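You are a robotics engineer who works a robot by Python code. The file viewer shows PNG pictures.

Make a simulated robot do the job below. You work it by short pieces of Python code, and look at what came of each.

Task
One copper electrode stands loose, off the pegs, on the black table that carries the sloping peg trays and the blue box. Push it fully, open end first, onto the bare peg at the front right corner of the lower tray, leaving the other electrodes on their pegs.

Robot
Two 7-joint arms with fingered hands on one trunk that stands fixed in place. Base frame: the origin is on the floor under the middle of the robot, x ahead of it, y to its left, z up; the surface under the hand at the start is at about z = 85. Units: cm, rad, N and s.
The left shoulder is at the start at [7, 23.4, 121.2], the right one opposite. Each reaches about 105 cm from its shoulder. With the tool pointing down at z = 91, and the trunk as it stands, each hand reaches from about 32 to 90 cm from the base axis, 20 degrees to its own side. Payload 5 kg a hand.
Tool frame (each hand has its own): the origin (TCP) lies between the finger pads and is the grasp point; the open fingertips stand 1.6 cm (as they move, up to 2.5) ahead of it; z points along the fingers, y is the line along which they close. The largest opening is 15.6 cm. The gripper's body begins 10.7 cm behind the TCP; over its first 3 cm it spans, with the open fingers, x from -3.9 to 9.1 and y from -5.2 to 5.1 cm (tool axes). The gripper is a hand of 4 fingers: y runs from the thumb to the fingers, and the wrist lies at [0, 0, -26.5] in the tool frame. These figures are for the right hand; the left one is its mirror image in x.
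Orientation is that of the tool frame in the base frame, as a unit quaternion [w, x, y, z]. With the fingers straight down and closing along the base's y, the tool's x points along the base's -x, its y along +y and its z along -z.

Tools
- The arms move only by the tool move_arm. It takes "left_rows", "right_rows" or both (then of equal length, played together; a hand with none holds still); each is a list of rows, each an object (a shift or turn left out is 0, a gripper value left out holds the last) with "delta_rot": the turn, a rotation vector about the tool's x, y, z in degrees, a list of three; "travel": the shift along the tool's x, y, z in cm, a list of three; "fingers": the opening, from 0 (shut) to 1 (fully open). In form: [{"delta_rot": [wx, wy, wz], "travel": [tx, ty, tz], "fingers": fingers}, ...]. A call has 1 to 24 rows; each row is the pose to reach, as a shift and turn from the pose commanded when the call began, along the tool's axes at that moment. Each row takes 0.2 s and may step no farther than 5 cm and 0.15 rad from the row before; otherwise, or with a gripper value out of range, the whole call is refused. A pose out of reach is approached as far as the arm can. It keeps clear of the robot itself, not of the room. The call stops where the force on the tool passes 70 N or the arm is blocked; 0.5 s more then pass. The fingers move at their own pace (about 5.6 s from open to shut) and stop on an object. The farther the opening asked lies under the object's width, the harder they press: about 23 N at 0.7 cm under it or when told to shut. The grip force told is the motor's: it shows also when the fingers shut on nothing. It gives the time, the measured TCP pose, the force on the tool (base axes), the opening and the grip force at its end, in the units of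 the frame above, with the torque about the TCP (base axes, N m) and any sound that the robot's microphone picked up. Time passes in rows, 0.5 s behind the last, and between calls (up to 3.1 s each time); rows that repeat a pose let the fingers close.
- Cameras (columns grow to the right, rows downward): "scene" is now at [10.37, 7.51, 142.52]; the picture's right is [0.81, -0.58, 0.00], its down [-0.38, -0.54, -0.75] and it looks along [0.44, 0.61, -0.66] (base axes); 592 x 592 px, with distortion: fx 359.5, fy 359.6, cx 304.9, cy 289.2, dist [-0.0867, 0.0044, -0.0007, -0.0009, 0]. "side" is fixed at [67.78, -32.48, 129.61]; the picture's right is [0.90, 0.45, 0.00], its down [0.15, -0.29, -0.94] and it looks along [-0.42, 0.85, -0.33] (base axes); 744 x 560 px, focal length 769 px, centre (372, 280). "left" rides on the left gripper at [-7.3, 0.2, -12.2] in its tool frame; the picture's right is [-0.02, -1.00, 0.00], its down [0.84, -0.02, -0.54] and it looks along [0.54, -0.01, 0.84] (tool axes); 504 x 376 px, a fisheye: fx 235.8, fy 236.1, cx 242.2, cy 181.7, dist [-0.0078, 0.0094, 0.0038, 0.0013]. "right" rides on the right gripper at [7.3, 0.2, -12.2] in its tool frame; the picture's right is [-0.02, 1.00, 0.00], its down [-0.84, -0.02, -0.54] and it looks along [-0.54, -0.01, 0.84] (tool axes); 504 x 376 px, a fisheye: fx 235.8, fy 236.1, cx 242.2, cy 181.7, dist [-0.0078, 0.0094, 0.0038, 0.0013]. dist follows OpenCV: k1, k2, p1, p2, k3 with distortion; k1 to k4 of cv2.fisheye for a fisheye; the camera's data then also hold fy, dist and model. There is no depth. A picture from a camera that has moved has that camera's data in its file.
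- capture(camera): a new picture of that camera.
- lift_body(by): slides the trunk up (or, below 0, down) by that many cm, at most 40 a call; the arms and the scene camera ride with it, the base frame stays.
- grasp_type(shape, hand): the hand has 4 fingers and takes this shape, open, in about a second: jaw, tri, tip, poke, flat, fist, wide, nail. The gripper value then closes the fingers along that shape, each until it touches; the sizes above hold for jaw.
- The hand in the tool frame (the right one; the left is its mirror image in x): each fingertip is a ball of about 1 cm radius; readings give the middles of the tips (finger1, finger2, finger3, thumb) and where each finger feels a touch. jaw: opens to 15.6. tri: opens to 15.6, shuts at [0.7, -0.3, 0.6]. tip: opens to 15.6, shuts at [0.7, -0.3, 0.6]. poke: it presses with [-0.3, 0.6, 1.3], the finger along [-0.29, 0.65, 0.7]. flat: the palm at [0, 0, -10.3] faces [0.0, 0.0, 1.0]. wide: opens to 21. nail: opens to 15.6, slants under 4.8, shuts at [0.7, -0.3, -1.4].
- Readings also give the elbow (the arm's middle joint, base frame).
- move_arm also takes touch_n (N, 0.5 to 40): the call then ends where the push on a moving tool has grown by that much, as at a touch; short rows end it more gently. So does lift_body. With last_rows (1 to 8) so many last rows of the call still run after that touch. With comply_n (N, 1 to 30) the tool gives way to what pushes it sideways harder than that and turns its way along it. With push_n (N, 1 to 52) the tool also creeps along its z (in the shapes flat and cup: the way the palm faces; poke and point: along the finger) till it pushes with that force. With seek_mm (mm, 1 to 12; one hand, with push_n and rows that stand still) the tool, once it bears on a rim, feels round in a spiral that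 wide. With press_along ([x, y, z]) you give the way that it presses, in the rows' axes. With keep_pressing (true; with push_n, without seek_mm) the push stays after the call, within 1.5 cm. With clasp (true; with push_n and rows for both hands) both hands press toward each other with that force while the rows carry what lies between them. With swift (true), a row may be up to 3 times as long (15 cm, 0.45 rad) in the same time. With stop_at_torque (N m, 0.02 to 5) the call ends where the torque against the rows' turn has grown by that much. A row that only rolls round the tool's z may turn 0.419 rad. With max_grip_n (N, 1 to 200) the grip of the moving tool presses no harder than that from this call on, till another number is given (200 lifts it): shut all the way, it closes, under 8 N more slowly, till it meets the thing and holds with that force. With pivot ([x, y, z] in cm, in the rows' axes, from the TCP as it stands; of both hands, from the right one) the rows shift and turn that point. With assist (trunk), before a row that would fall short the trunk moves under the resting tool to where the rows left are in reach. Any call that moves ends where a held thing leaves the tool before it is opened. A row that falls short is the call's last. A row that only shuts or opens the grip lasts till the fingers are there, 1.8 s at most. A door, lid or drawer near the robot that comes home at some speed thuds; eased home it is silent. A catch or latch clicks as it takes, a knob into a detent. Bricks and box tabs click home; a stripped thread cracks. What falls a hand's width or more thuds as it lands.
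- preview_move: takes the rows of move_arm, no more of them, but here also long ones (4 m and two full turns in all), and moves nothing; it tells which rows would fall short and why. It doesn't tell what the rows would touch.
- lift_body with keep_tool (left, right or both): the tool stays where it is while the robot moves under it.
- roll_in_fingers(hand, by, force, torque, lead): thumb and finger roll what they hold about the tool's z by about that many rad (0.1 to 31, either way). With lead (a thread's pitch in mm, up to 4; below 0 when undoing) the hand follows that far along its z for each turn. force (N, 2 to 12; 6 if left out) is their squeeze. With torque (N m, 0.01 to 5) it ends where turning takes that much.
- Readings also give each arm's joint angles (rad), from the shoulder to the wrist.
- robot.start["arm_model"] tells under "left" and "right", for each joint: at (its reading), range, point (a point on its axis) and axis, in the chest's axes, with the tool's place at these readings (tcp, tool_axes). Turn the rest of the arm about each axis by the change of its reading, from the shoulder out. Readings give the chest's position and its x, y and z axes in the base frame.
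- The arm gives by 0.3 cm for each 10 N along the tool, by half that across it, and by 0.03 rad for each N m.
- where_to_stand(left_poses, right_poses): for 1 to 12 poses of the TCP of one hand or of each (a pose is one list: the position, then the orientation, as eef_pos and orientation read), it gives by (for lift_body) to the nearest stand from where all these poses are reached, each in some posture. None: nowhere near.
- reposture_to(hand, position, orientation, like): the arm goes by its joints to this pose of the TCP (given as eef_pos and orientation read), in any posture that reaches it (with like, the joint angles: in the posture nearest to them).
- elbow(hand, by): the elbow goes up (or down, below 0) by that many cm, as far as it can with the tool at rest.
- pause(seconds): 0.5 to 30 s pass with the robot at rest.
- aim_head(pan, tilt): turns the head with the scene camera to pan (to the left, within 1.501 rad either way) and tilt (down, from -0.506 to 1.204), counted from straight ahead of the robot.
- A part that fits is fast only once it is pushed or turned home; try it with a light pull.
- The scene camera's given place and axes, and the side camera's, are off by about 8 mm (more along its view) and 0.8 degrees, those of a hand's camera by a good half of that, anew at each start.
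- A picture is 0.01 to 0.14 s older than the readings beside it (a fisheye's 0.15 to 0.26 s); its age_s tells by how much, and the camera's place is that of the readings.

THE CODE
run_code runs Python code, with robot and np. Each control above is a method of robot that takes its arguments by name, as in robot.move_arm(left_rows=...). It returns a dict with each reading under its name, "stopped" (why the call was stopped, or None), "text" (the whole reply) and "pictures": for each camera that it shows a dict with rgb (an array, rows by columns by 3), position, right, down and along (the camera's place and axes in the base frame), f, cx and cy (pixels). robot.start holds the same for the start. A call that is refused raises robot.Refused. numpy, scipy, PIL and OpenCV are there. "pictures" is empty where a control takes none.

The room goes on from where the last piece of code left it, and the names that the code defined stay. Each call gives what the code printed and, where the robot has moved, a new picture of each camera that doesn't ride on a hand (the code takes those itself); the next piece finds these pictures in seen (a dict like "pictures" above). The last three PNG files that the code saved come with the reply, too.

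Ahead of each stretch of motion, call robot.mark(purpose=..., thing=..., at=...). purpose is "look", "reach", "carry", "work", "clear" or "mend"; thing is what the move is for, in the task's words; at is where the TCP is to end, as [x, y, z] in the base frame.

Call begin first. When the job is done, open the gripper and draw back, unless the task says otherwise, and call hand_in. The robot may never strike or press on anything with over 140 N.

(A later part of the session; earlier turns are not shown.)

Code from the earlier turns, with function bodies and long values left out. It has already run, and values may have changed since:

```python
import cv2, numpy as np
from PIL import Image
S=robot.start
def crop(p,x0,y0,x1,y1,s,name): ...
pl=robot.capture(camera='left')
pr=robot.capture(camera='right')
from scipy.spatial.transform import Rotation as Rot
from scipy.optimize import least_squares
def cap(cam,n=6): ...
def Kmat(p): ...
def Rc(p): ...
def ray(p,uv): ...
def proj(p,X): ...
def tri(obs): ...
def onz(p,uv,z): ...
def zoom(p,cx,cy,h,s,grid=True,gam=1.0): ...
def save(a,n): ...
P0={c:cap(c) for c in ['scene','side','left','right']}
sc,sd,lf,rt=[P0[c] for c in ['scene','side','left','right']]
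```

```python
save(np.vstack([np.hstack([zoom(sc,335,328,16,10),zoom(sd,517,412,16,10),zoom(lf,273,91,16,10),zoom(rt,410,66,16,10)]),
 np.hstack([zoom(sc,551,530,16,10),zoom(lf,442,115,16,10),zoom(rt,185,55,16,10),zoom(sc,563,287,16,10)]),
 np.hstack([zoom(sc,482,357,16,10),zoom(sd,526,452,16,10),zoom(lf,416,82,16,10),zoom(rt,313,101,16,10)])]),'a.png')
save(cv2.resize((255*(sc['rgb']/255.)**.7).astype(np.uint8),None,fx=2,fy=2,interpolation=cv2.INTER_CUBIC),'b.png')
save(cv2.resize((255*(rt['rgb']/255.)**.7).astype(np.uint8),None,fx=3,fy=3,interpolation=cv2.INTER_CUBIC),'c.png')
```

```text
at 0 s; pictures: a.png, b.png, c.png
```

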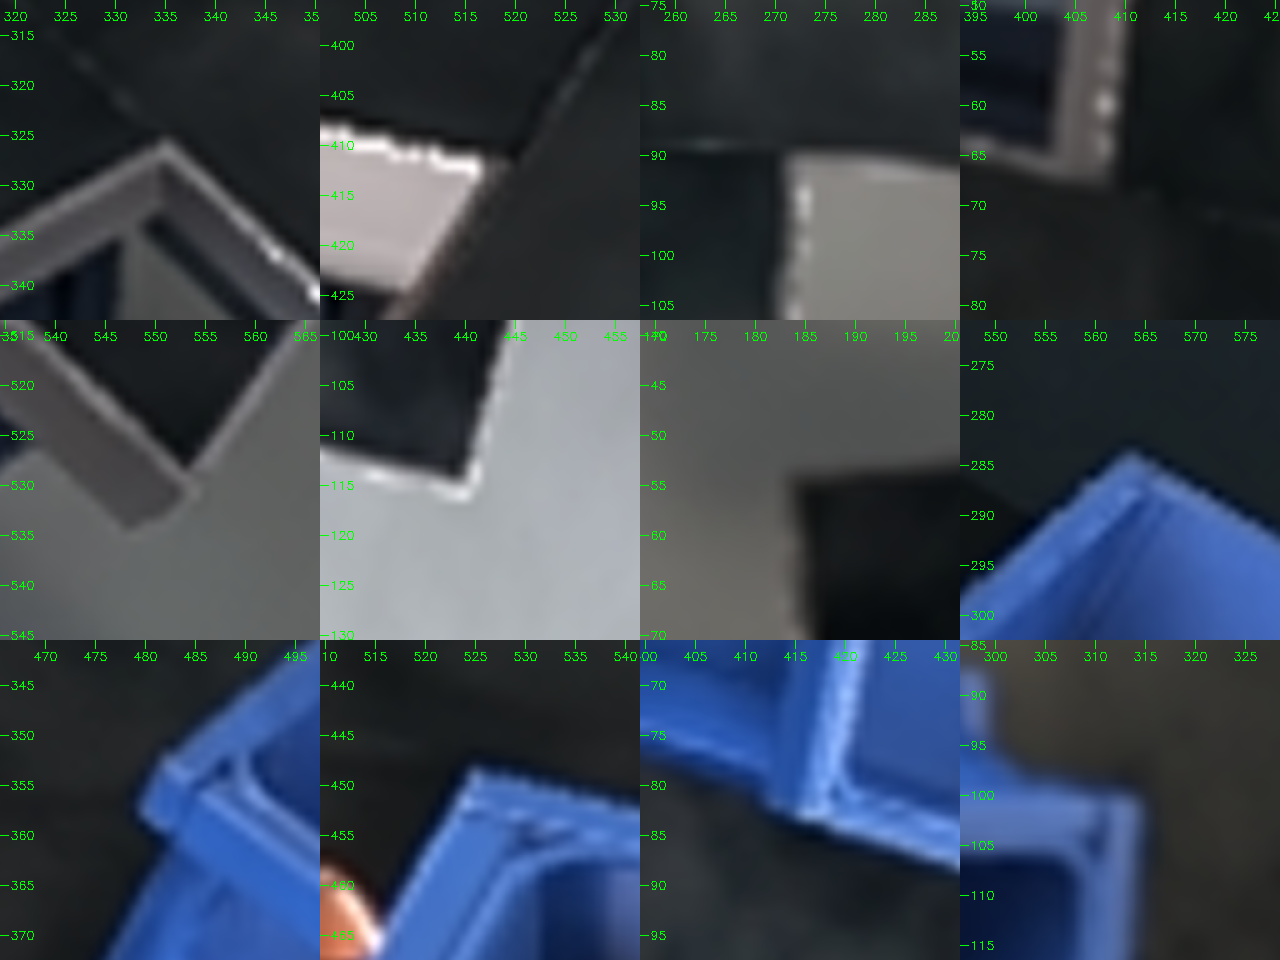

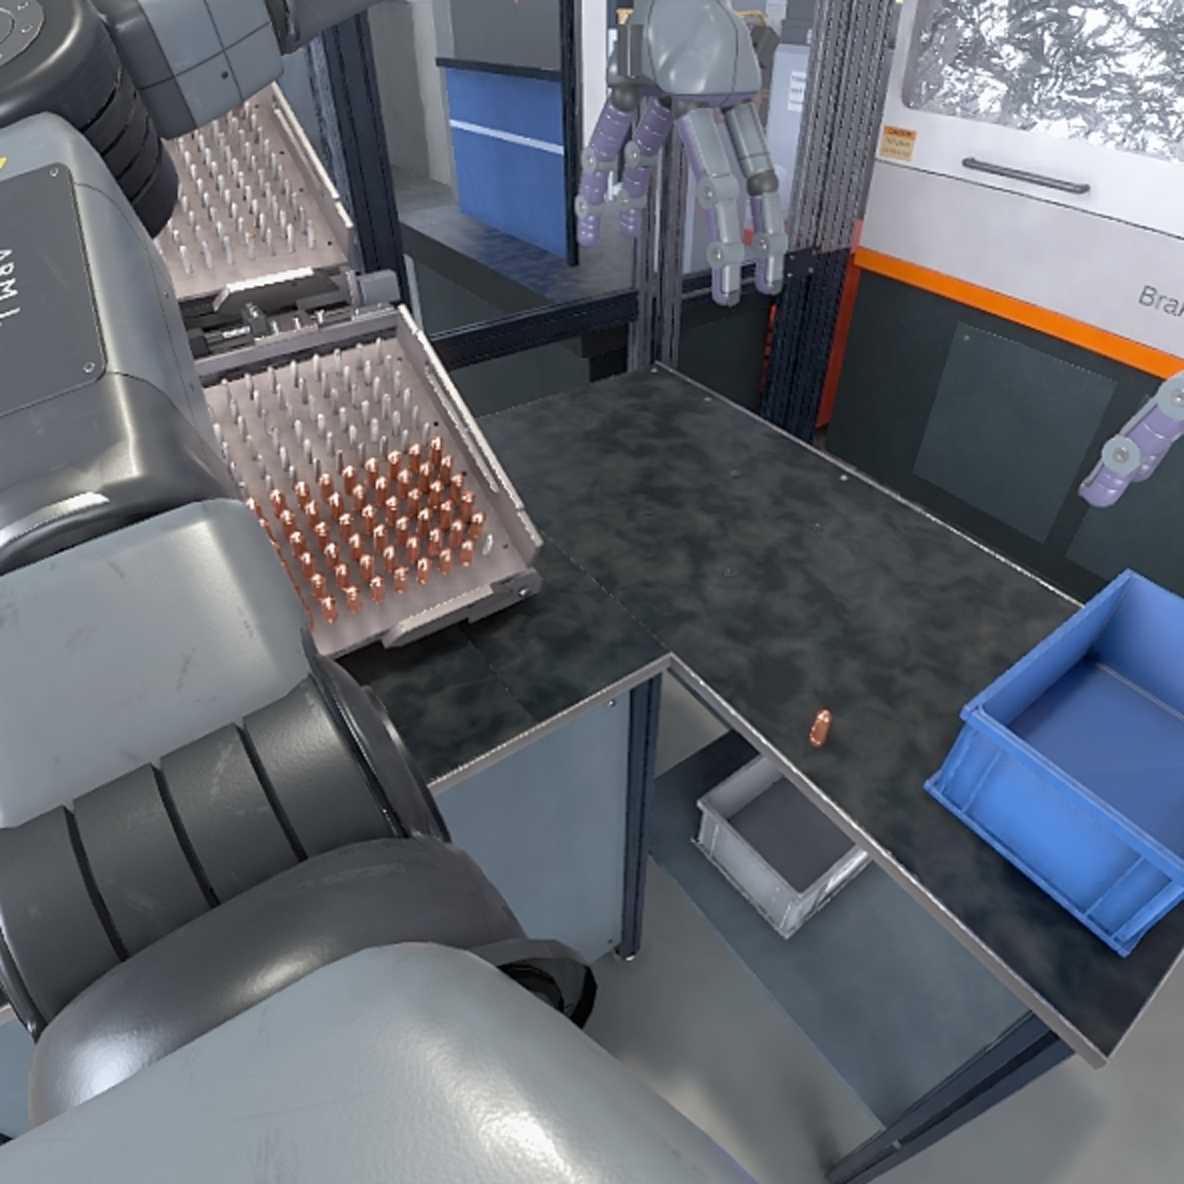

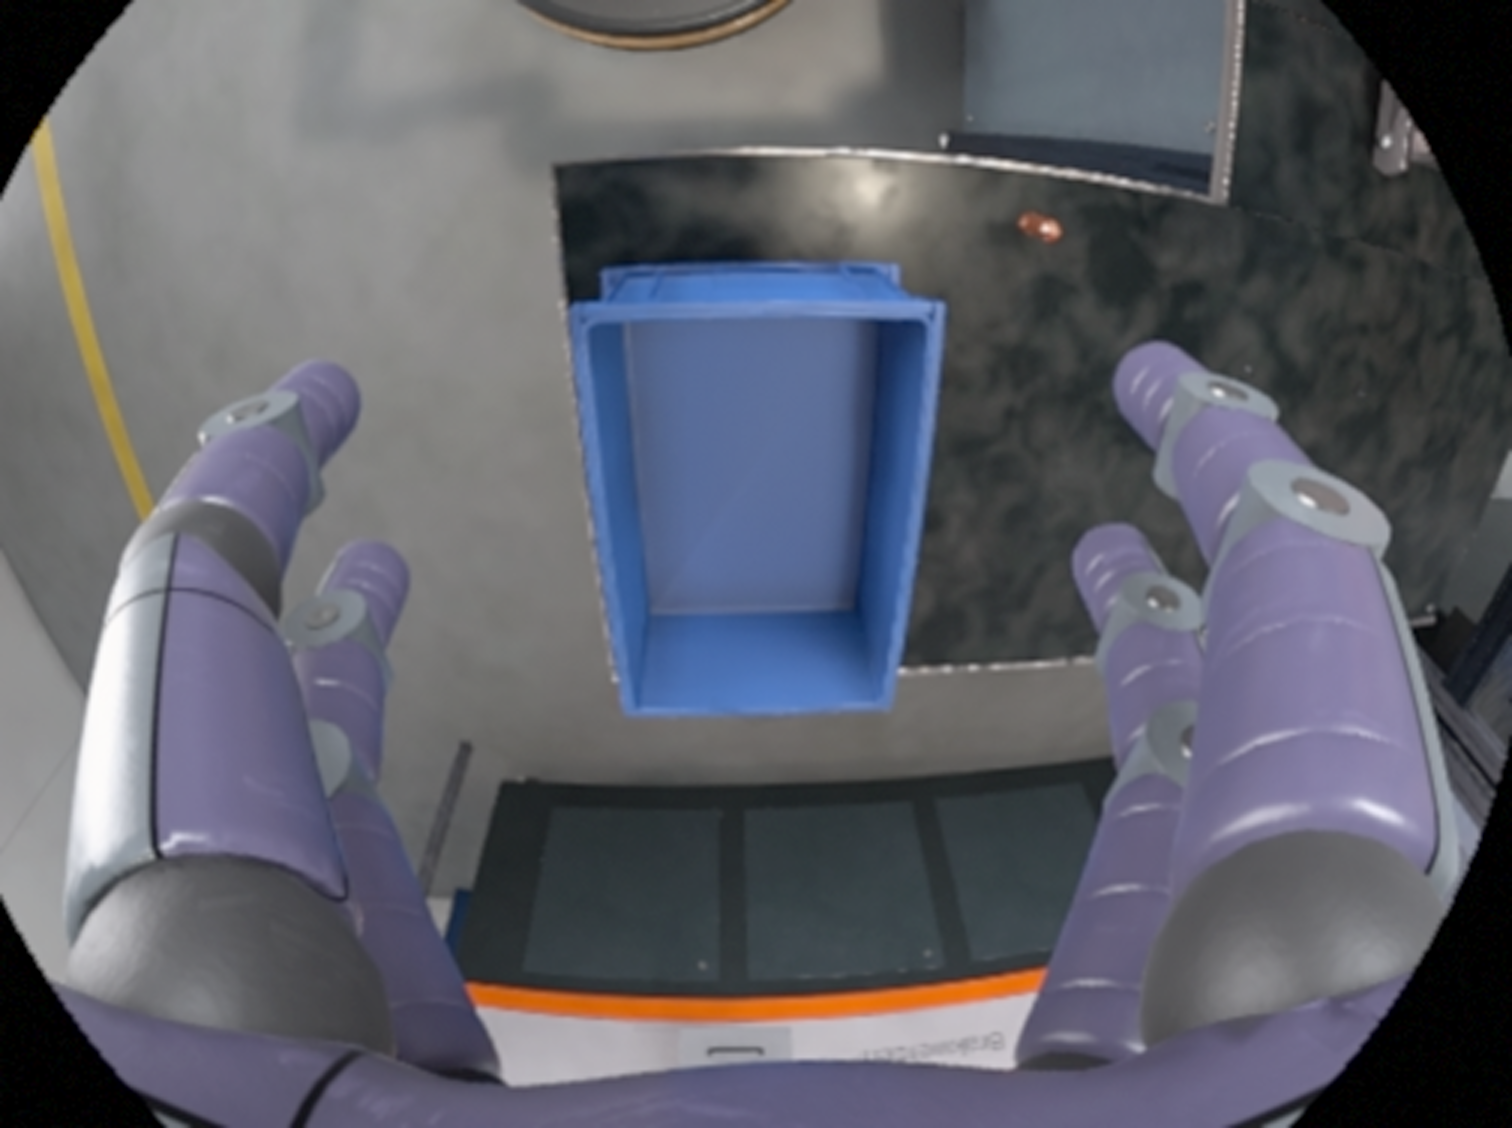

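```python
def Rq(q): return Rot.from_quat([q[1],q[2],q[3],q[0]]).as_matrix()
def qR(R):
    q=Rot.from_matrix(R).as_quat(); return [float(q[3]),float(q[0]),float(q[1]),float(q[2])]
def Z(x0,y0,s,pts): return [(x0+(a-(s-1)/2)/s,y0+(b-(s-1)/2)/s) for a,b in pts]
G=[]
def addg(cam,x0,y0,j,i0,pts,s=8):
    for k,uv in enumerate(Z(x0,y0,s,pts)): G.append((cam,i0+k,j,uv))
addg('side',386,196,0,1,[(570,570),(432,550),(300,531),(172,510),(44,491)])
addg('side',386,196,1,0,[(748,487),(612,469),(479,450),(350,432),(221,413),(95,396)])
addg('side',386,196,2,0,[(791,388),(657,370),(526,351),(398,335),(270,318),(146,300),(25,284)])
addg('side',386,196,3,0,[(835,291),(702,275),(572,258)]);addg('side',386,196,3,5,[(195,209),(72,192)])
addg('side',386,196,4,0,[(876,196),(743,182)]);addg('side',386,196,4,5,[(241,119),(120,103)])
addg('side',386,196,5,0,[(916,102),(785,89),(660,75)])
addg('scene',151,191,0,1,[(661,655),(575,690),(487,726),(394,763),(298,800),(201,840),(102,880)])
addg('scene',151,191,1,0,[(704,543),(619,575),(531,609),(441,643),(350,678),(256,714),(158,752),(60,790)])
addg('scene',151,191,2,0,[(662,463),(578,494),(490,527),(401,561),(309,594),(212,630),(116,668),(16,703)])
addg('scene',151,191,3,0,[(620,388),(536,416),(450,447),(359,480),(267,515),(174,548),(76,583)])
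addg('scene',151,191,4,0,[(580,315),(494,345),(407,374),(317,403),(226,435),(133,466),(37,499)])
addg('scene',151,191,5,0,[(538,241),(453,270),(368,298),(279,327),(187,357),(93,388)])
addg('left',101,121,0,1,[(732,410),(738,492),(746,572),(758,647),(762,715),(772,785),(780,847),(790,905)])
addg('left',101,121,1,0,[(616,347),(636,434),(648,518),(659,597),(672,673),(683,742),(694,808),(704,870),(714,930),(726,985)])
addg('left',101,121,2,0,[(532,370),(540,458),(559,545),(573,622),(588,700),(600,769),(614,835),(626,898),(640,955)])
addg('left',101,121,3,0,[(432,395),(447,484),(463,570),(482,650),(498,725),(515,795),(532,860),(548,922),(563,978)])
addg('left',101,121,4,0,[(334,420),(353,512),(372,597),(393,677),(412,750),(432,820),(450,885),(470,945),(488,1000)])
addg('left',101,121,5,0,[(230,450),(255,540),(278,624),(302,703),(326,776),(350,845),(372,910),(392,970)])
F={'etip':{'scene':(412.3,355.7),'side':(509.6,459.3),'left':(355.8,84.8),'right':(350.8,76.5)},
'ebase':{'scene':(408,369.5),'left':(348.3,81.5),'right':(342.5,73.5)},
'ptip':{'scene':(244.6,267.3),'side':(472.7,268.8),'left':(190.8,161)},
'pbase':{'scene':(242.2,275.8),'side':(476.7,289.7)},
'Lc':{'scene':(335,325.6),'side':(520,411.5),'left':(271,89.6),'right':(408.7,68)},
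'Rc':{'scene':(553.6,529.7),'left':(440.3,115.6),'right':(183.6,54.3)},
'b1':{'scene':(481.8,351.7),'side':(524.6,448.3),'left':(416,83.3),'right':(314.7,100)},
'b2':{'scene':(563.5,283.7),'right':(296.7,236)},
'b3':{'left':(472,100.6),'right':(189.3,101)},
'bolt':{'scene':(261.5,295.5),'side':(490,335.8)},
'w1':{'scene':(269.3,271.3),'side':(491,285),'left':(209.6,142.3)},
's1':{'scene':(365,286),'side':(652,413.5),'left':(246,25.2)},
'far':{'scene':(327,185),'right':(471.5,207)},
}
del F['far'],F['s1']
def corr(p,x):
    q=dict(p); R=Rc(p); q['position']=p['position']+R@x[:3]; R2=R@Rot.from_rotvec(x[3:6]).as_matrix()
    q['right'],q['down'],q['along']=R2.T; return q
cams=['scene','side','left','right']; names=list(F)
def gridX(g,i,j):
    R=Rot.from_euler('ZX',[g[3],g[4]]).as_matrix(); return g[:3]+R@np.array([-i*g[5],j*g[6],0])
def res(x):
    C={c:corr(P0[c],x[6*k:6*k+6]) for k,c in enumerate(cams)}
    g=x[24:31]; X=x[31:].reshape(-1,3); r=[]
    for k,c in enumerate(cams):
        s=1 if k<2 else .55
        r+=list(x[6*k:6*k+3]/(np.array([.45,.45,.7])*s))+list(x[6*k+3:6*k+6]/(np.radians(.5)*s))
    for c in cams[:3]:
        gg=[a for a in G if a[0]==c]
        r+=list(((proj(C[c],[gridX(g,a[1],a[2]) for a in gg])-np.array([a[3] for a in gg]))/.7).ravel())
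    for n,Xn in zip(names,X):
        for c,uv in F[n].items(): r+=list((proj(C[c],Xn)-uv)/.5)
    r.append((X[names.index('Lc')][2]-X[names.index('Rc')][2])/.1); r.append((X[names.index('Lc')][2]-X[names.index('ebase')][2])/.15)
    return np.array(r)
x0=np.r_[np.zeros(24),[35.1,64.5,95.8,0,.52,2.5,2.5],np.ravel([tri([(P0[c],uv) for c,uv in F[n].items()])[0] for n in names])]
o=least_squares(res,x0); x=o.x; XB=x.copy()
print(o.cost,len(o.fun))
for k,c in enumerate(cams): print(c,x[6*k:6*k+3],np.degrees(x[6*k+3:6*k+6]))
print('grid',x[24:27],np.degrees(x[27:29]),x[29:31])
C={c:corr(P0[c],x[6*k:6*k+6]) for k,c in enumerate(cams)}
sdv=np.sqrt(np.diag(np.linalg.inv(o.jac.T@o.jac)))
for n,Xn,s in zip(names,x[31:].reshape(-1,3),sdv[31:].reshape(-1,3)): print(n,Xn,s,[proj(C[c],Xn)-uv for c,uv in F[n].items()])
def tipsW(r,h):
    return np.array(r[h+'_eef_pos'])+np.array(r[h+'_fingertips'])@Rq(r[h+'_orientation']).T
def zc(p,X,h,s,rad=1.0,extra=[]):
    uv=proj(p,X); cx,cy=int(uv[0]),int(uv[1]); im=zoom(p,cx,cy,h,s)
    for XX,rr in [(X,rad)]+extra:
        d=XX-p['position']; d/=np.linalg.norm(d); a=np.cross(d,[0.1,0.2,1]);a/=np.linalg.norm(a);b=np.cross(d,a)
        for q in proj(p,[XX+rr*(np.cos(t)*a+np.sin(t)*b) for t in np.linspace(0,6.28,40)]):
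            cv2.circle(im,(int((q[0]-cx+h)*s+s/2),int((q[1]-cy+h)*s+s/2)),1,(0,255,0),-1)
    return im
TL,TR=tipsW(S,'left'),tipsW(S,'right')
save(np.vstack([np.hstack([zc(C['scene'],X,16,8) for X in TL]),np.hstack([zc(C['side'],X,32,4) for X in TL]),np.hstack([zc(C['left'],X,32,4) for X in TL]),np.hstack([zc(C['side'],X,32,4) for X in TR]),np.hstack([zc(C['right'],X,32,4) for X in TR])]),'a.png')
```

```text
28.836699423187998 342
scene [-0.443  0.319  0.663] [ 0.491 -0.251  0.076]
side [-0.14  -0.257  0.15 ] [-0.273 -0.081 -0.161]
left [-0.092  0.308  0.549] [-0.113 -0.299  0.106]
right [-0.168  0.51   0.565] [-0.176 -0.102  0.077]
grid [34.711 64.98  95.457] [-0.098 30.265] [2.537 2.508]
etip [50.799 30.811 88.939] [0.21  0.216 0.339] [array([-0.125, -0.45 ]), array([-0.069,  0.302]), array([0.373, 0.095]), array([ 0.305, -0.092])]
ebase [50.839 30.772 84.471] [0.225 0.224 0.38 ] [array([-0.065,  0.234]), array([-0.168, -0.374]), array([-0.062, -0.149])]
ptip [34.691 64.876 95.588] [0.253 0.326 0.342] [array([-0.236,  0.068]), array([0.365, 0.075]), array([0.223, 0.309])]
pbase [34.73  66.875 91.875] [0.262 0.377 0.368] [array([-0.044,  0.354]), array([ 0.144, -0.179])]
Lc [46.951 48.589 84.33 ] [0.225 0.266 0.372] [array([ 0.143, -0.593]), array([0.128, 0.073]), array([0.188, 0.375]), array([-0.022, -0.317])]
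Rc [46.912 -2.41  84.331] [0.23  0.298 0.376] [array([0.074, 0.123]), array([ 0.411, -0.372]), array([ 0.344, -0.29 ])]
b1 [54.544 21.037 96.667] [0.205 0.206 0.297] [array([-0.227,  0.607]), array([-0.028, -0.284]), array([-0.208, -0.071]), array([-0.247,  0.599])]
b2 [86.879 21.543 95.126] [0.975 0.336 0.776] [array([-0.171, -0.225]), array([-0.329, -0.078])]
b3 [54.52   0.66  96.278] [0.223 0.286 0.391] [array([-0.458,  0.489]), array([-0.073,  0.419])]
bolt [37.793 64.533 86.185] [0.257 0.376 0.396] [array([-0.007,  0.062]), array([ 0.025, -0.029])]
w1 [38.585 61.052 95.086] [0.239 0.302 0.337] [array([0.28 , 0.328]), array([-0.035, -0.154]), array([-0.233,  0.041])]
at 0 s; pictures: a.png
```

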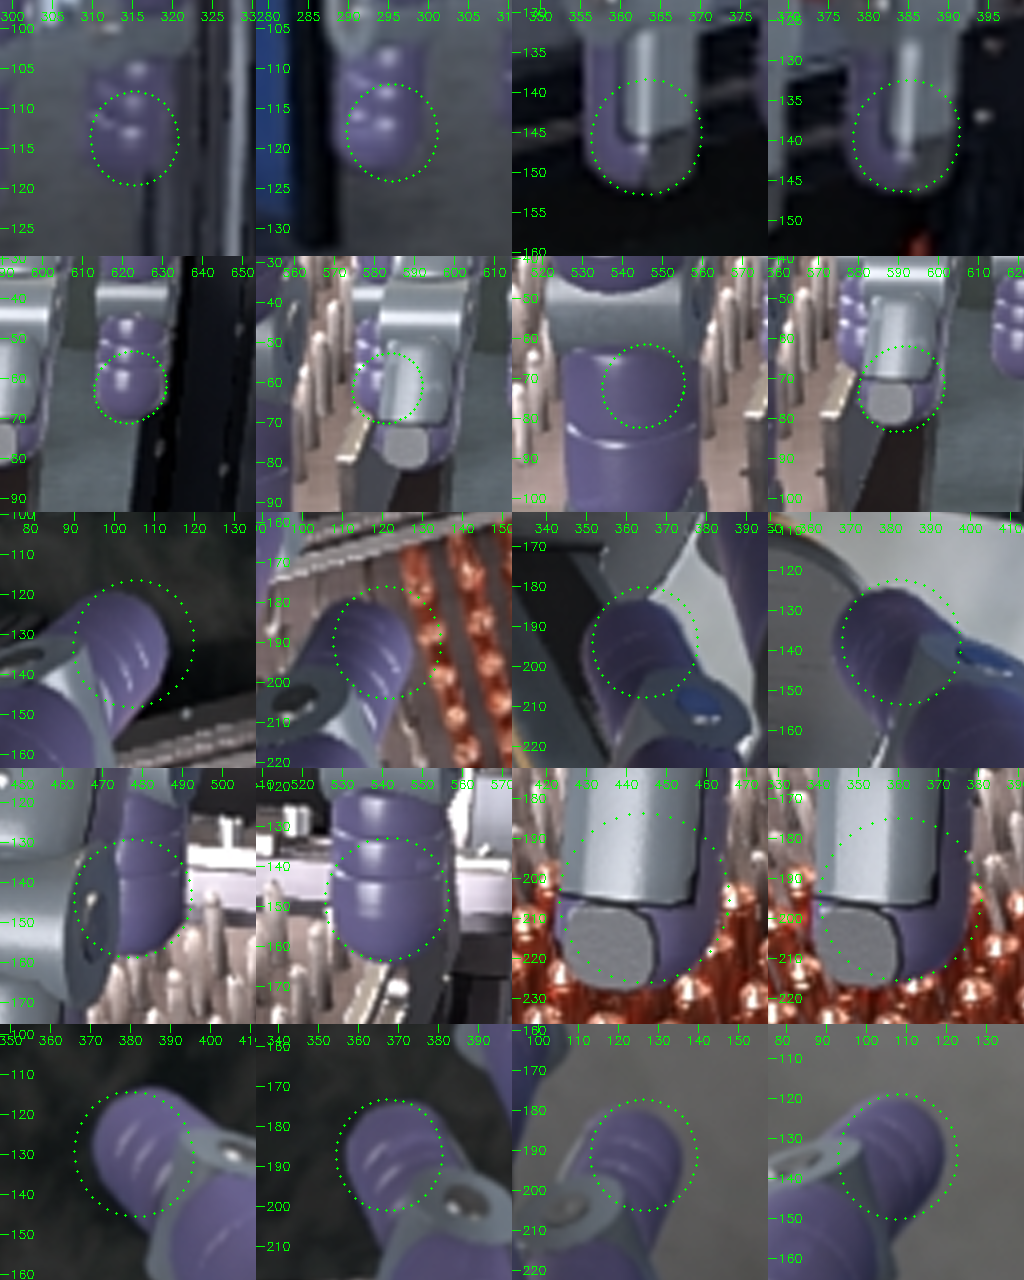

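```python
KN=[('scene',TL[0],(315,114),.8),('scene',TL[1],(294,113),.8),('scene',TL[2],(363,145.7),.6),('scene',TL[3],(384.3,139.7),.6),
('side',TL[0],(621.5,62),1),('side',TL[3],(589.3,72.3),1),('side',TR[0],(479.5,144.3),1.5),('side',TR[1],(541.3,149),1.5),('side',TR[2],(443.5,207),2),('side',TR[3],(357.5,196.5),2),
('left',TL[0],(99.7,132.5),1.7),('left',TL[1],(115.7,191),1.7),('left',TL[2],(362,196),1.7),('left',TL[3],(379.5,138),1.7),
('right',TR[0],(384.5,127.3),1.7),('right',TR[1],(370.3,187),1.7),('right',TR[2],(124,192.3),1.7),('right',TR[3],(106.5,133.5),1.7)]
def res2(x):
    C={c:corr(P0[c],x[6*k:6*k+6]) for k,c in enumerate(cams)}
    return np.r_[res(x),np.ravel([(proj(C[c],X)-uv)/s for c,X,uv,s in KN])]
o=least_squares(res2,XB); x=o.x; XB=x.copy()
print(o.cost,len(o.fun),o.fun[-36:])
for k,c in enumerate(cams): print(c,x[6*k:6*k+3],np.degrees(x[6*k+3:6*k+6]))
print('grid',x[24:27],np.degrees(x[27:29]),x[29:31])
CX={c:x[6*k:6*k+6].copy() for k,c in enumerate(cams)}
C={c:corr(P0[c],CX[c]) for c in cams}
sdv=np.sqrt(np.diag(np.linalg.inv(o.jac.T@o.jac)))
for n,Xn,s in zip(names,x[31:].reshape(-1,3),sdv[31:].reshape(-1,3)): print(n,Xn,s)
a=np.radians(30); U=np.array([1.,0,0]);V=np.array([0,np.cos(a),np.sin(a)]);N=np.cross(U,V)
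def Rtool(yaw,u=U,v=V):
    n=np.cross(u,v); t=np.radians(yaw); y=np.cos(t)*v-np.sin(t)*u; z=-n
    return np.array([np.cross(y,z),y,z]).T
for yaw in [0,-45,-90,135]:
    print(yaw,robot.where_to_stand(left_poses=[[50.8,30.8,88.5]+qR(Rtool(yaw,U,np.array([0,1.,0]))),[34.7,65,95.6]+qR(Rtool(yaw)),list(np.array([34.7,65,95.6])+7*N)+qR(Rtool(yaw))])['text'])
```

```text
51.83047503029277 378 [-0.713 -1.492  0.657  5.056 -0.34  -0.966  0.116 -1.199  0.435 -0.401  1.256 -0.009 -1.639  0.18  -0.481 -0.132 -0.032 -0.163  0.92   0.166 -0.062
  0.532  0.485  0.122  0.084 -0.39   0.453  0.232 -0.524  0.845 -0.125 -0.014  0.596 -0.772 -0.185 -0.088]
scene [-0.551  0.13   0.956] [ 0.316  0.042 -0.005]
side [-0.079 -0.43   0.251] [-0.406 -0.083 -0.132]
left [0.215 0.27  0.71 ] [ 0.005 -0.263  0.109]
right [-0.202  0.561  0.848] [-0.105 -0.088  0.078]
grid [34.892 64.581 95.516] [-0.071 30.226] [2.52  2.489]
etip [50.888 30.638 89.077] [0.089 0.103 0.128]
ebase [50.938 30.595 84.627] [0.116 0.112 0.169]
ptip [34.871 64.481 95.646] [0.109 0.14  0.133]
pbase [34.92  66.454 91.949] [0.122 0.213 0.16 ]
Lc [47.07  48.291 84.471] [0.103 0.123 0.146]
Rc [47.043 -2.425 84.472] [0.133 0.159 0.165]
b1 [54.606 20.938 96.786] [0.078 0.095 0.104]
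b2 [86.037 21.237 95.799] [0.761 0.234 0.578]
b3 [54.584  0.721 96.432] [0.119 0.149 0.254]
bolt [37.971 64.11  86.297] [0.124 0.216 0.178]
w1 [38.741 60.688 95.153] [0.1   0.126 0.128]
0 by: 0.0
-45 by: 0.0
-90 by: 0.0
135 by: 0.0
at 0 s; pictures: scene, side
```

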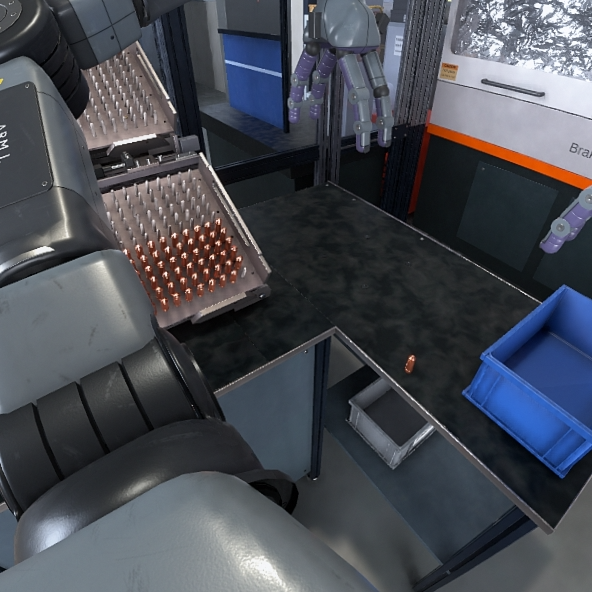

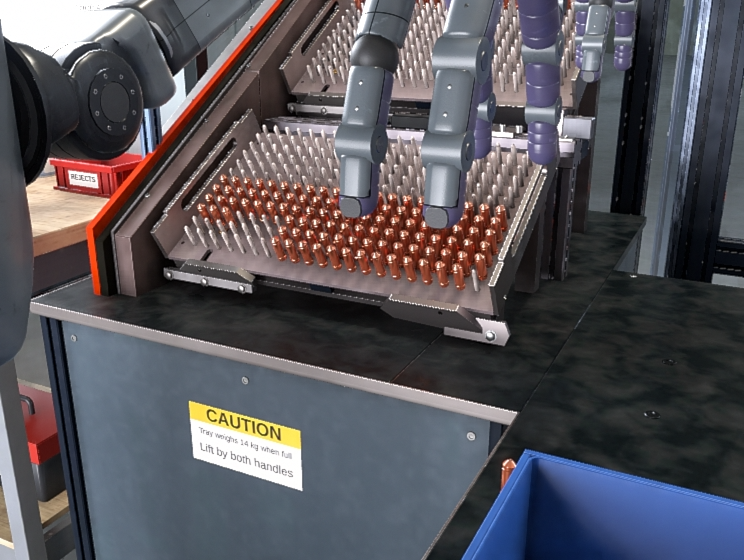

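```python
KN[1]=('scene',TL[1],(294,117.5),.8)
o=least_squares(res2,XB); x=o.x; XB=x.copy()
CX={c:x[6*k:6*k+6].copy() for k,c in enumerate(cams)}
C={c:corr(P0[c],CX[c]) for c in cams}
print('grid',x[24:27],np.degrees(x[27:29]),x[29:31])
for n,Xn in zip(names,x[31:].reshape(-1,3)): print(n,Xn)
robot.mark(purpose='reach',thing='loose copper electrode',at=[50.5,31.2,89.0])
r=robot.grasp_type(shape='tip',hand='left'); print(r['text'])
p=cap('left',3); s=cap('scene',3)
save(cv2.resize(p['rgb'],None,fx=2,fy=2,interpolation=cv2.INTER_CUBIC),'a.png')
save(zoom(s,340,80,80,5),'b.png')
```

```text
grid [34.888 64.616 95.615] [-0.107 30.25 ] [2.52  2.489]
etip [50.857 30.668 89.143]
ebase [50.905 30.63  84.705]
ptip [34.866 64.515 95.744]
pbase [34.914 66.489 92.055]
Lc [47.045 48.329 84.553]
Rc [46.977 -2.363 84.537]
b1 [54.575 20.959 96.831]
b2 [85.783 21.196 96.011]
b3 [54.541  0.76  96.463]
bolt [37.961 64.139 86.411]
w1 [38.733 60.72  95.246]
time: 0.9
left_eef_pos: [49.83, 54.78, 124.49]
left_orientation: [0.0, 0.0, 1.0, -0.001]
left_ft_force: [-0.2, 1.4, -0.1]
left_moment: [-0.02, 0.01, 0.04]
left_opening: 15.58
left_gripper_force: 0.1
left_shape: tip
left_fingertips: [[-2.19, 8.8, 0.53], [2.24, 8.72, 0.57], [2.23, -8.79, 0.64], [-2.21, -8.77, 0.55]]
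left_joint angles: [0.044, 2.03, 0.187, 1.374, -1.147, 1.868, -1.67]
left_elbow: [9.22, 54.6, 137.46]
right_eef_pos: [52.5, 9.62, 121.63]
right_orientation: [0.0, 0.0, 1.0, 0.001]
right_ft_force: [-0.4, -0.1, 0.5]
right_moment: [0.04, -0.01, -0.01]
right_opening: 15.57
right_gripper_force: 0.0
right_shape: jaw
right_fingertips: [[2.15, 8.63, 0.63], [-2.23, 8.75, 0.59], [-2.22, -8.64, 0.59], [2.2, -8.75, 0.57]]
right_joint angles: [1.768, 0.215, -1.147, 1.646, 1.82, -2.011, -0.042]
right_elbow: [40.95, -27.84, 129.29]
trunk travel left (down, up): [-59.8, 34.2]
chest position: [0.02, -0.16, 121.19]
chest axes: [[1.0, 0.0, -0.0002], [0.0, 1.0, -0.0003], [0.0002, 0.0003, 1.0]]
head pan, tilt: [0.949, 0.723]
at 1 s; pictures: scene, side, a.png, b.png
```

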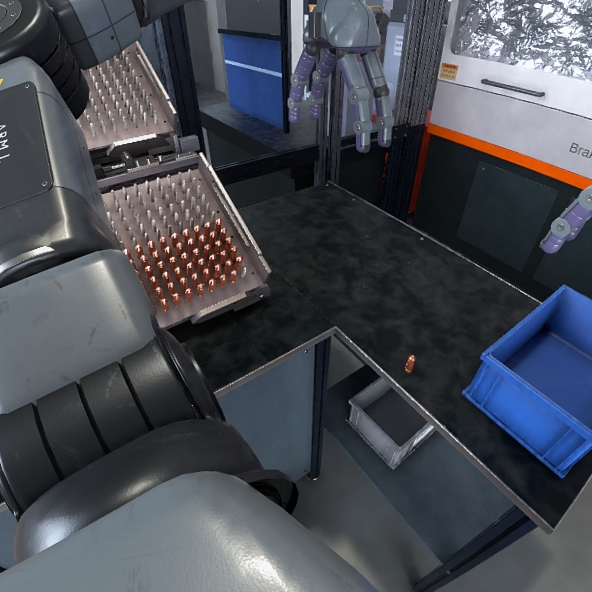

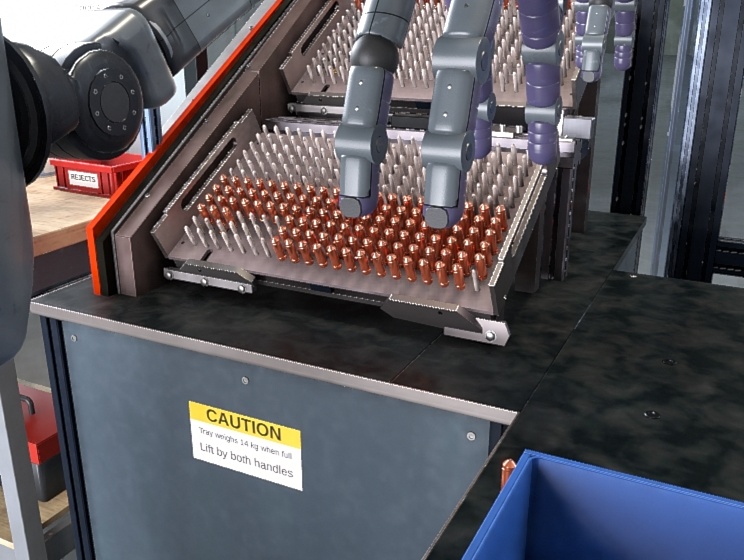

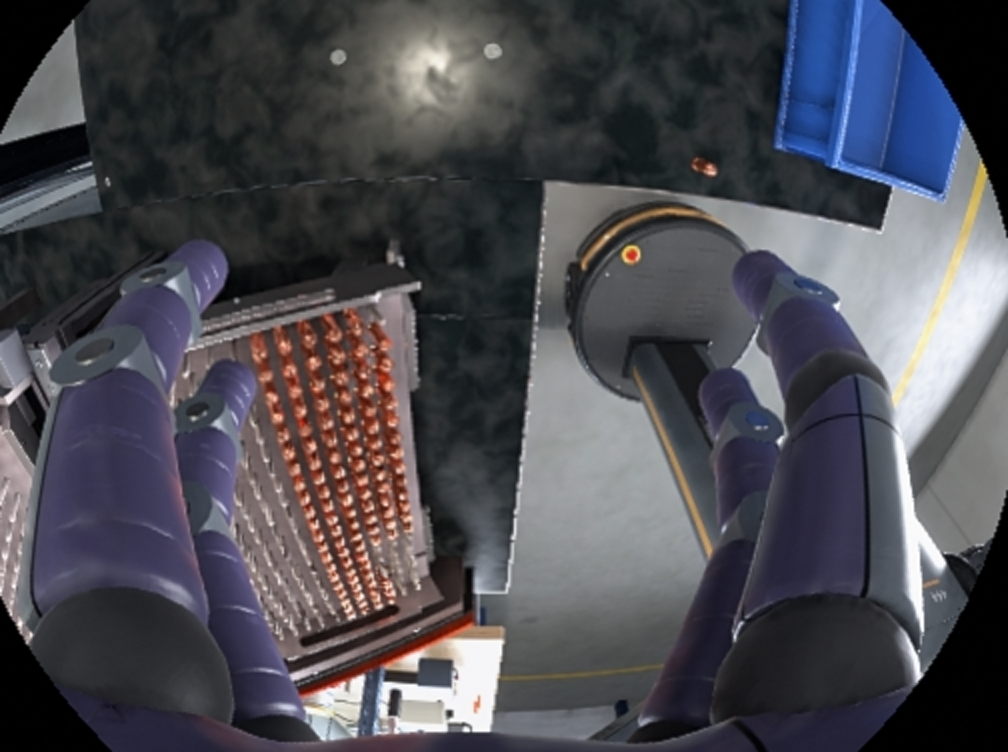

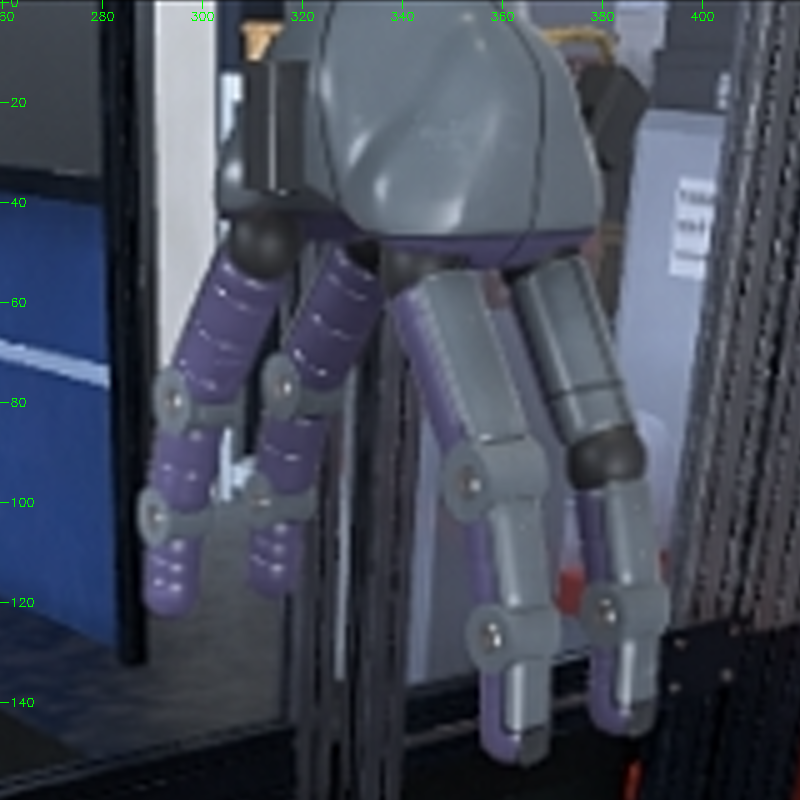

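```python
def pose(r,h='left'): return np.array(r[h+'_eef_pos']),Rq(r[h+'_orientation'])
def mkrows(p0,R0,poses,fing=None):
    rows=[]
    for k,(p,R) in enumerate(poses):
        row={'travel':[float(v) for v in R0.T@(p-p0)],'delta_rot':[float(v) for v in np.degrees(Rot.from_matrix(R0.T@R).as_rotvec())]}
        if fing is not None: row['fingers']=float(fing[k] if hasattr(fing,'__len__') else fing)
        rows.append(row)
    return rows
from math import comb
def bez(pts,R0,R1,n,r0=0,r1=1):
    out=[];w=Rot.from_matrix(R0.T@R1).as_rotvec();m=len(pts)-1
    for k in range(1,n+1):
        t=k/n;s=t*t*(3-2*t)
        p=sum(comb(m,i)*s**i*(1-s)**(m-i)*np.array(pts[i],float) for i in range(m+1))
        tt=np.clip((t-r0)/(r1-r0),0,1); ss=tt*tt*(3-2*tt)
        out.append((p,R0@Rot.from_rotvec(w*ss).as_matrix()))
    return out
def show(r):
    print('\n'.join(l for l in r['text'].split('\n') if not l.startswith(('right_','chest axes','head pan')))); print('stopped',r['stopped'])
p0,R0=pose(r)
Rp=Rtool(-45,U,np.array([0,1.,0]))
E=np.array([50.88,30.65,89.15])
ph=E+np.array([0,0,4.0])-Rp@np.array([-0.7,-0.3,0])
rows=mkrows(p0,R0,bez([p0,ph+np.array([0,0,14]),ph],R0,Rp,21),0.24)
pv=robot.preview_move(left_rows=rows); print(pv['text'])
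```

```text
every row is in reach
left fingertips at the last pose, as now bent (base frame): [[58.3, 36.1, 92.6], [55.2, 39.2, 92.6], [42.7, 26.8, 92.6], [45.8, 23.7, 92.6]]
at 1 s; pictures: scene, side
```

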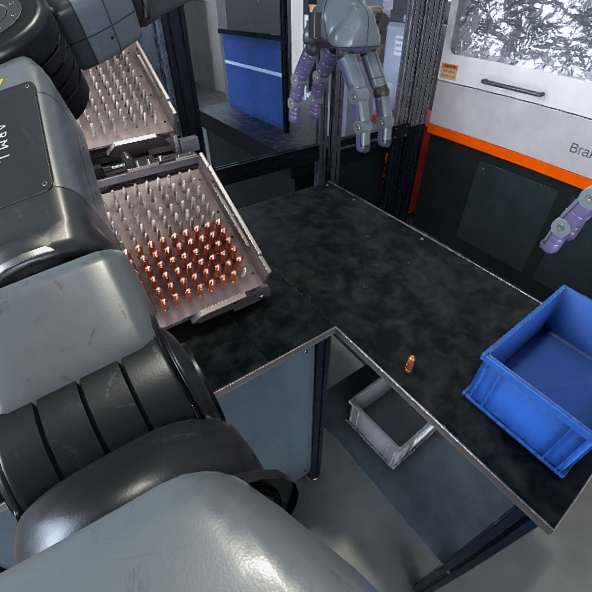

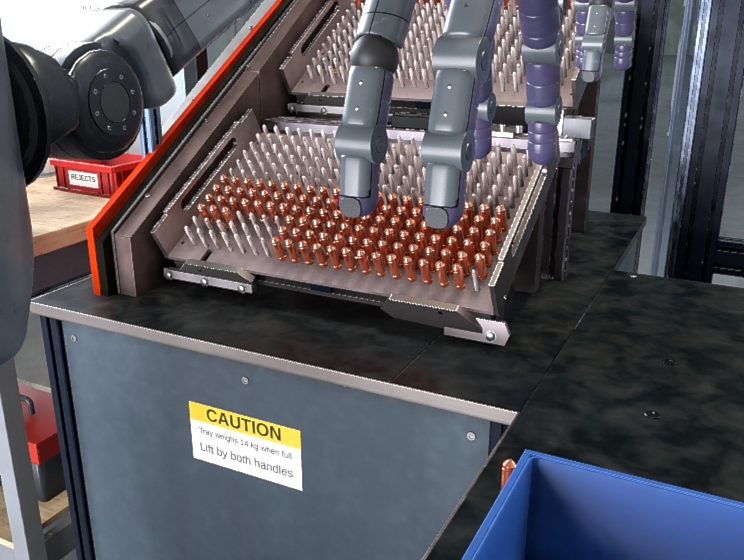

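```python
robot.mark(purpose='reach',thing='loose copper electrode',at=[float(v) for v in ph])
r=robot.move_arm(left_rows=rows); show(r); r1=r
P1={c:cap(c) for c in cams}
save(cv2.resize(P1['left']['rgb'],None,fx=2.5,fy=2.5,interpolation=cv2.INTER_CUBIC),'a.png')
save(np.hstack([zoom(P1['scene'],415,310,80,4),zoom(P1['side'],510,380,160,2)]),'b.png')
print(ph)
```

```text
time: 5.4
left_eef_pos: [50.55, 31.43, 93.24]
left_orientation: [-0.002, 0.383, 0.924, 0.0]
left_ft_force: [-0.6, -0.6, -0.1]
left_moment: [-0.03, -0.01, -0.05]
left_opening: 3.64
left_gripper_force: 0.0
left_shape: tip
left_fingertips: [[-2.13, 2.8, 0.66], [2.29, 2.79, 0.66], [2.24, -2.76, 0.58], [-2.18, -2.84, 0.62]]
left_joint angles: [-0.49, 2.077, 0.262, 1.957, -1.236, 1.168, -1.85]
left_elbow: [18.42, 53.76, 135.51]
left joints allow a turn about the tool's z of: [1.047, -5.061]
trunk travel left (down, up): [-59.8, 34.2]
chest position: [0.03, 0.12, 121.18]
stopped None
[50.597 31.357 93.15 ]
at 5 s; pictures: scene, side, a.png, b.png
```

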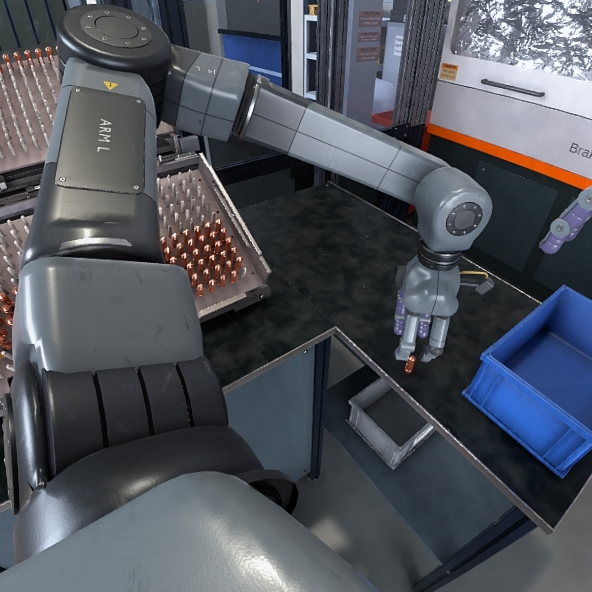

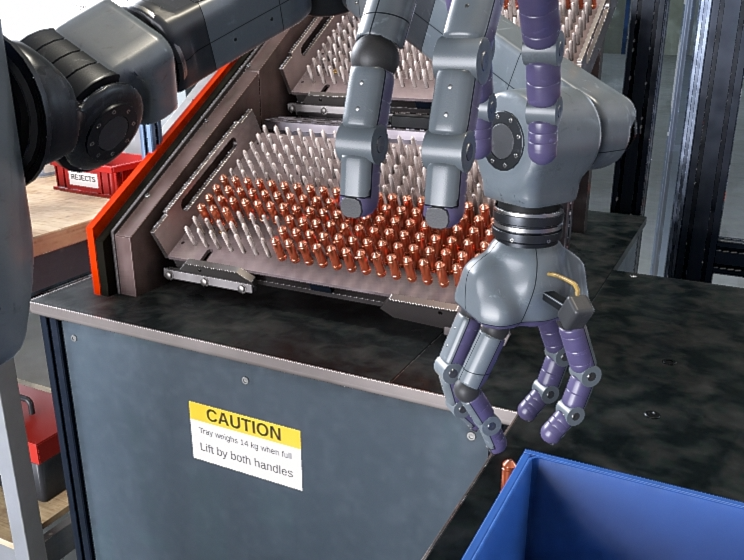

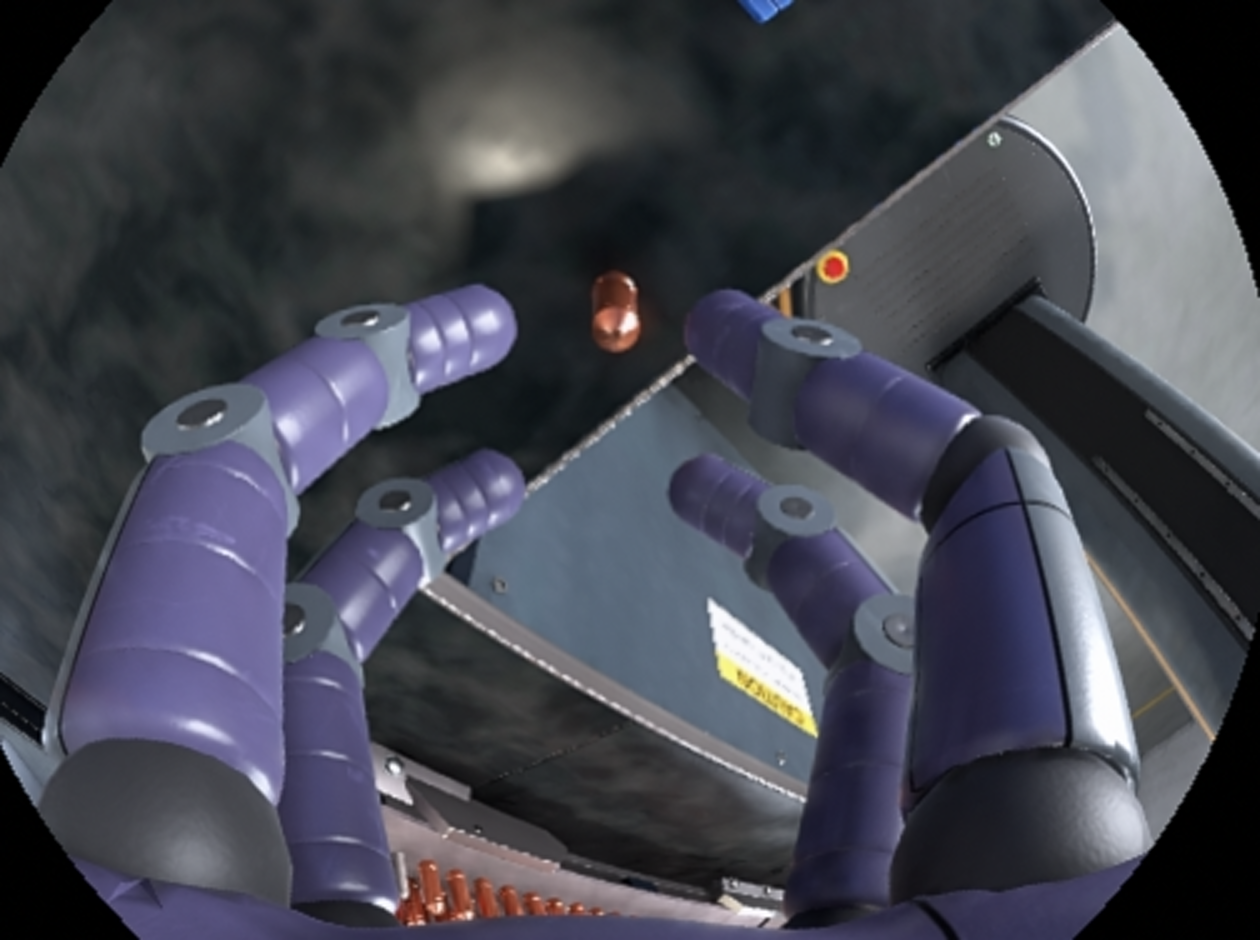

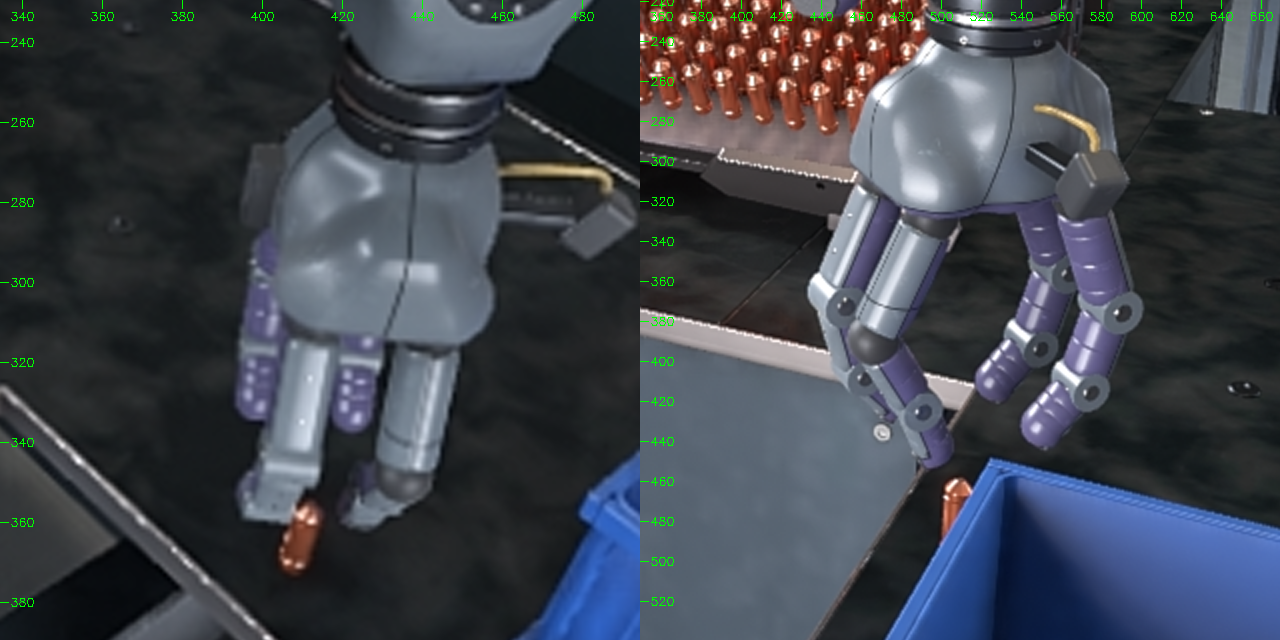

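```python
C1={c:corr(P1[c],CX[c]) for c in cams}
save(np.hstack([zoom(P1['side'],520,390,90,5),np.vstack([zoom(P1['left'],246,124,25,9),zoom(P1['side'],508,474,25,9)])]),'a.png')
save(np.hstack([zoom(sd,500,250,100,4,gam=.6),zoom(sc,235,240,80,5,gam=.6)]),'b.png')
save(cv2.resize(P1['right']['rgb'],None,fx=2.5,fy=2.5,interpolation=cv2.INTER_CUBIC),'c.png')
print(proj(C1['left'],[E,E-[0,0,4.5]]),proj(C1['left'],tipsW(r1,'left')),proj(C1['side'],tipsW(r1,'left')),proj(C1['scene'],tipsW(r1,'left')))
print(P1['scene']['position'],P1['left']['position'])
```

```text
[[246.92  130.718]
 [246.004 112.797]] [[193.288 129.969]
 [199.183 193.739]
 [283.856 195.13 ]
 [293.335 131.138]] [[548.585 429.899]
 [525.219 407.796]
 [474.42  416.047]
 [494.6   439.698]] [[422.286 331.723]
 [398.447 328.996]
 [399.671 351.703]
 [425.046 355.244]]
[ 10.37   7.5  142.59] [ 56.02  26.45 105.33]
at 5 s; pictures: a.png, b.png, c.png
```

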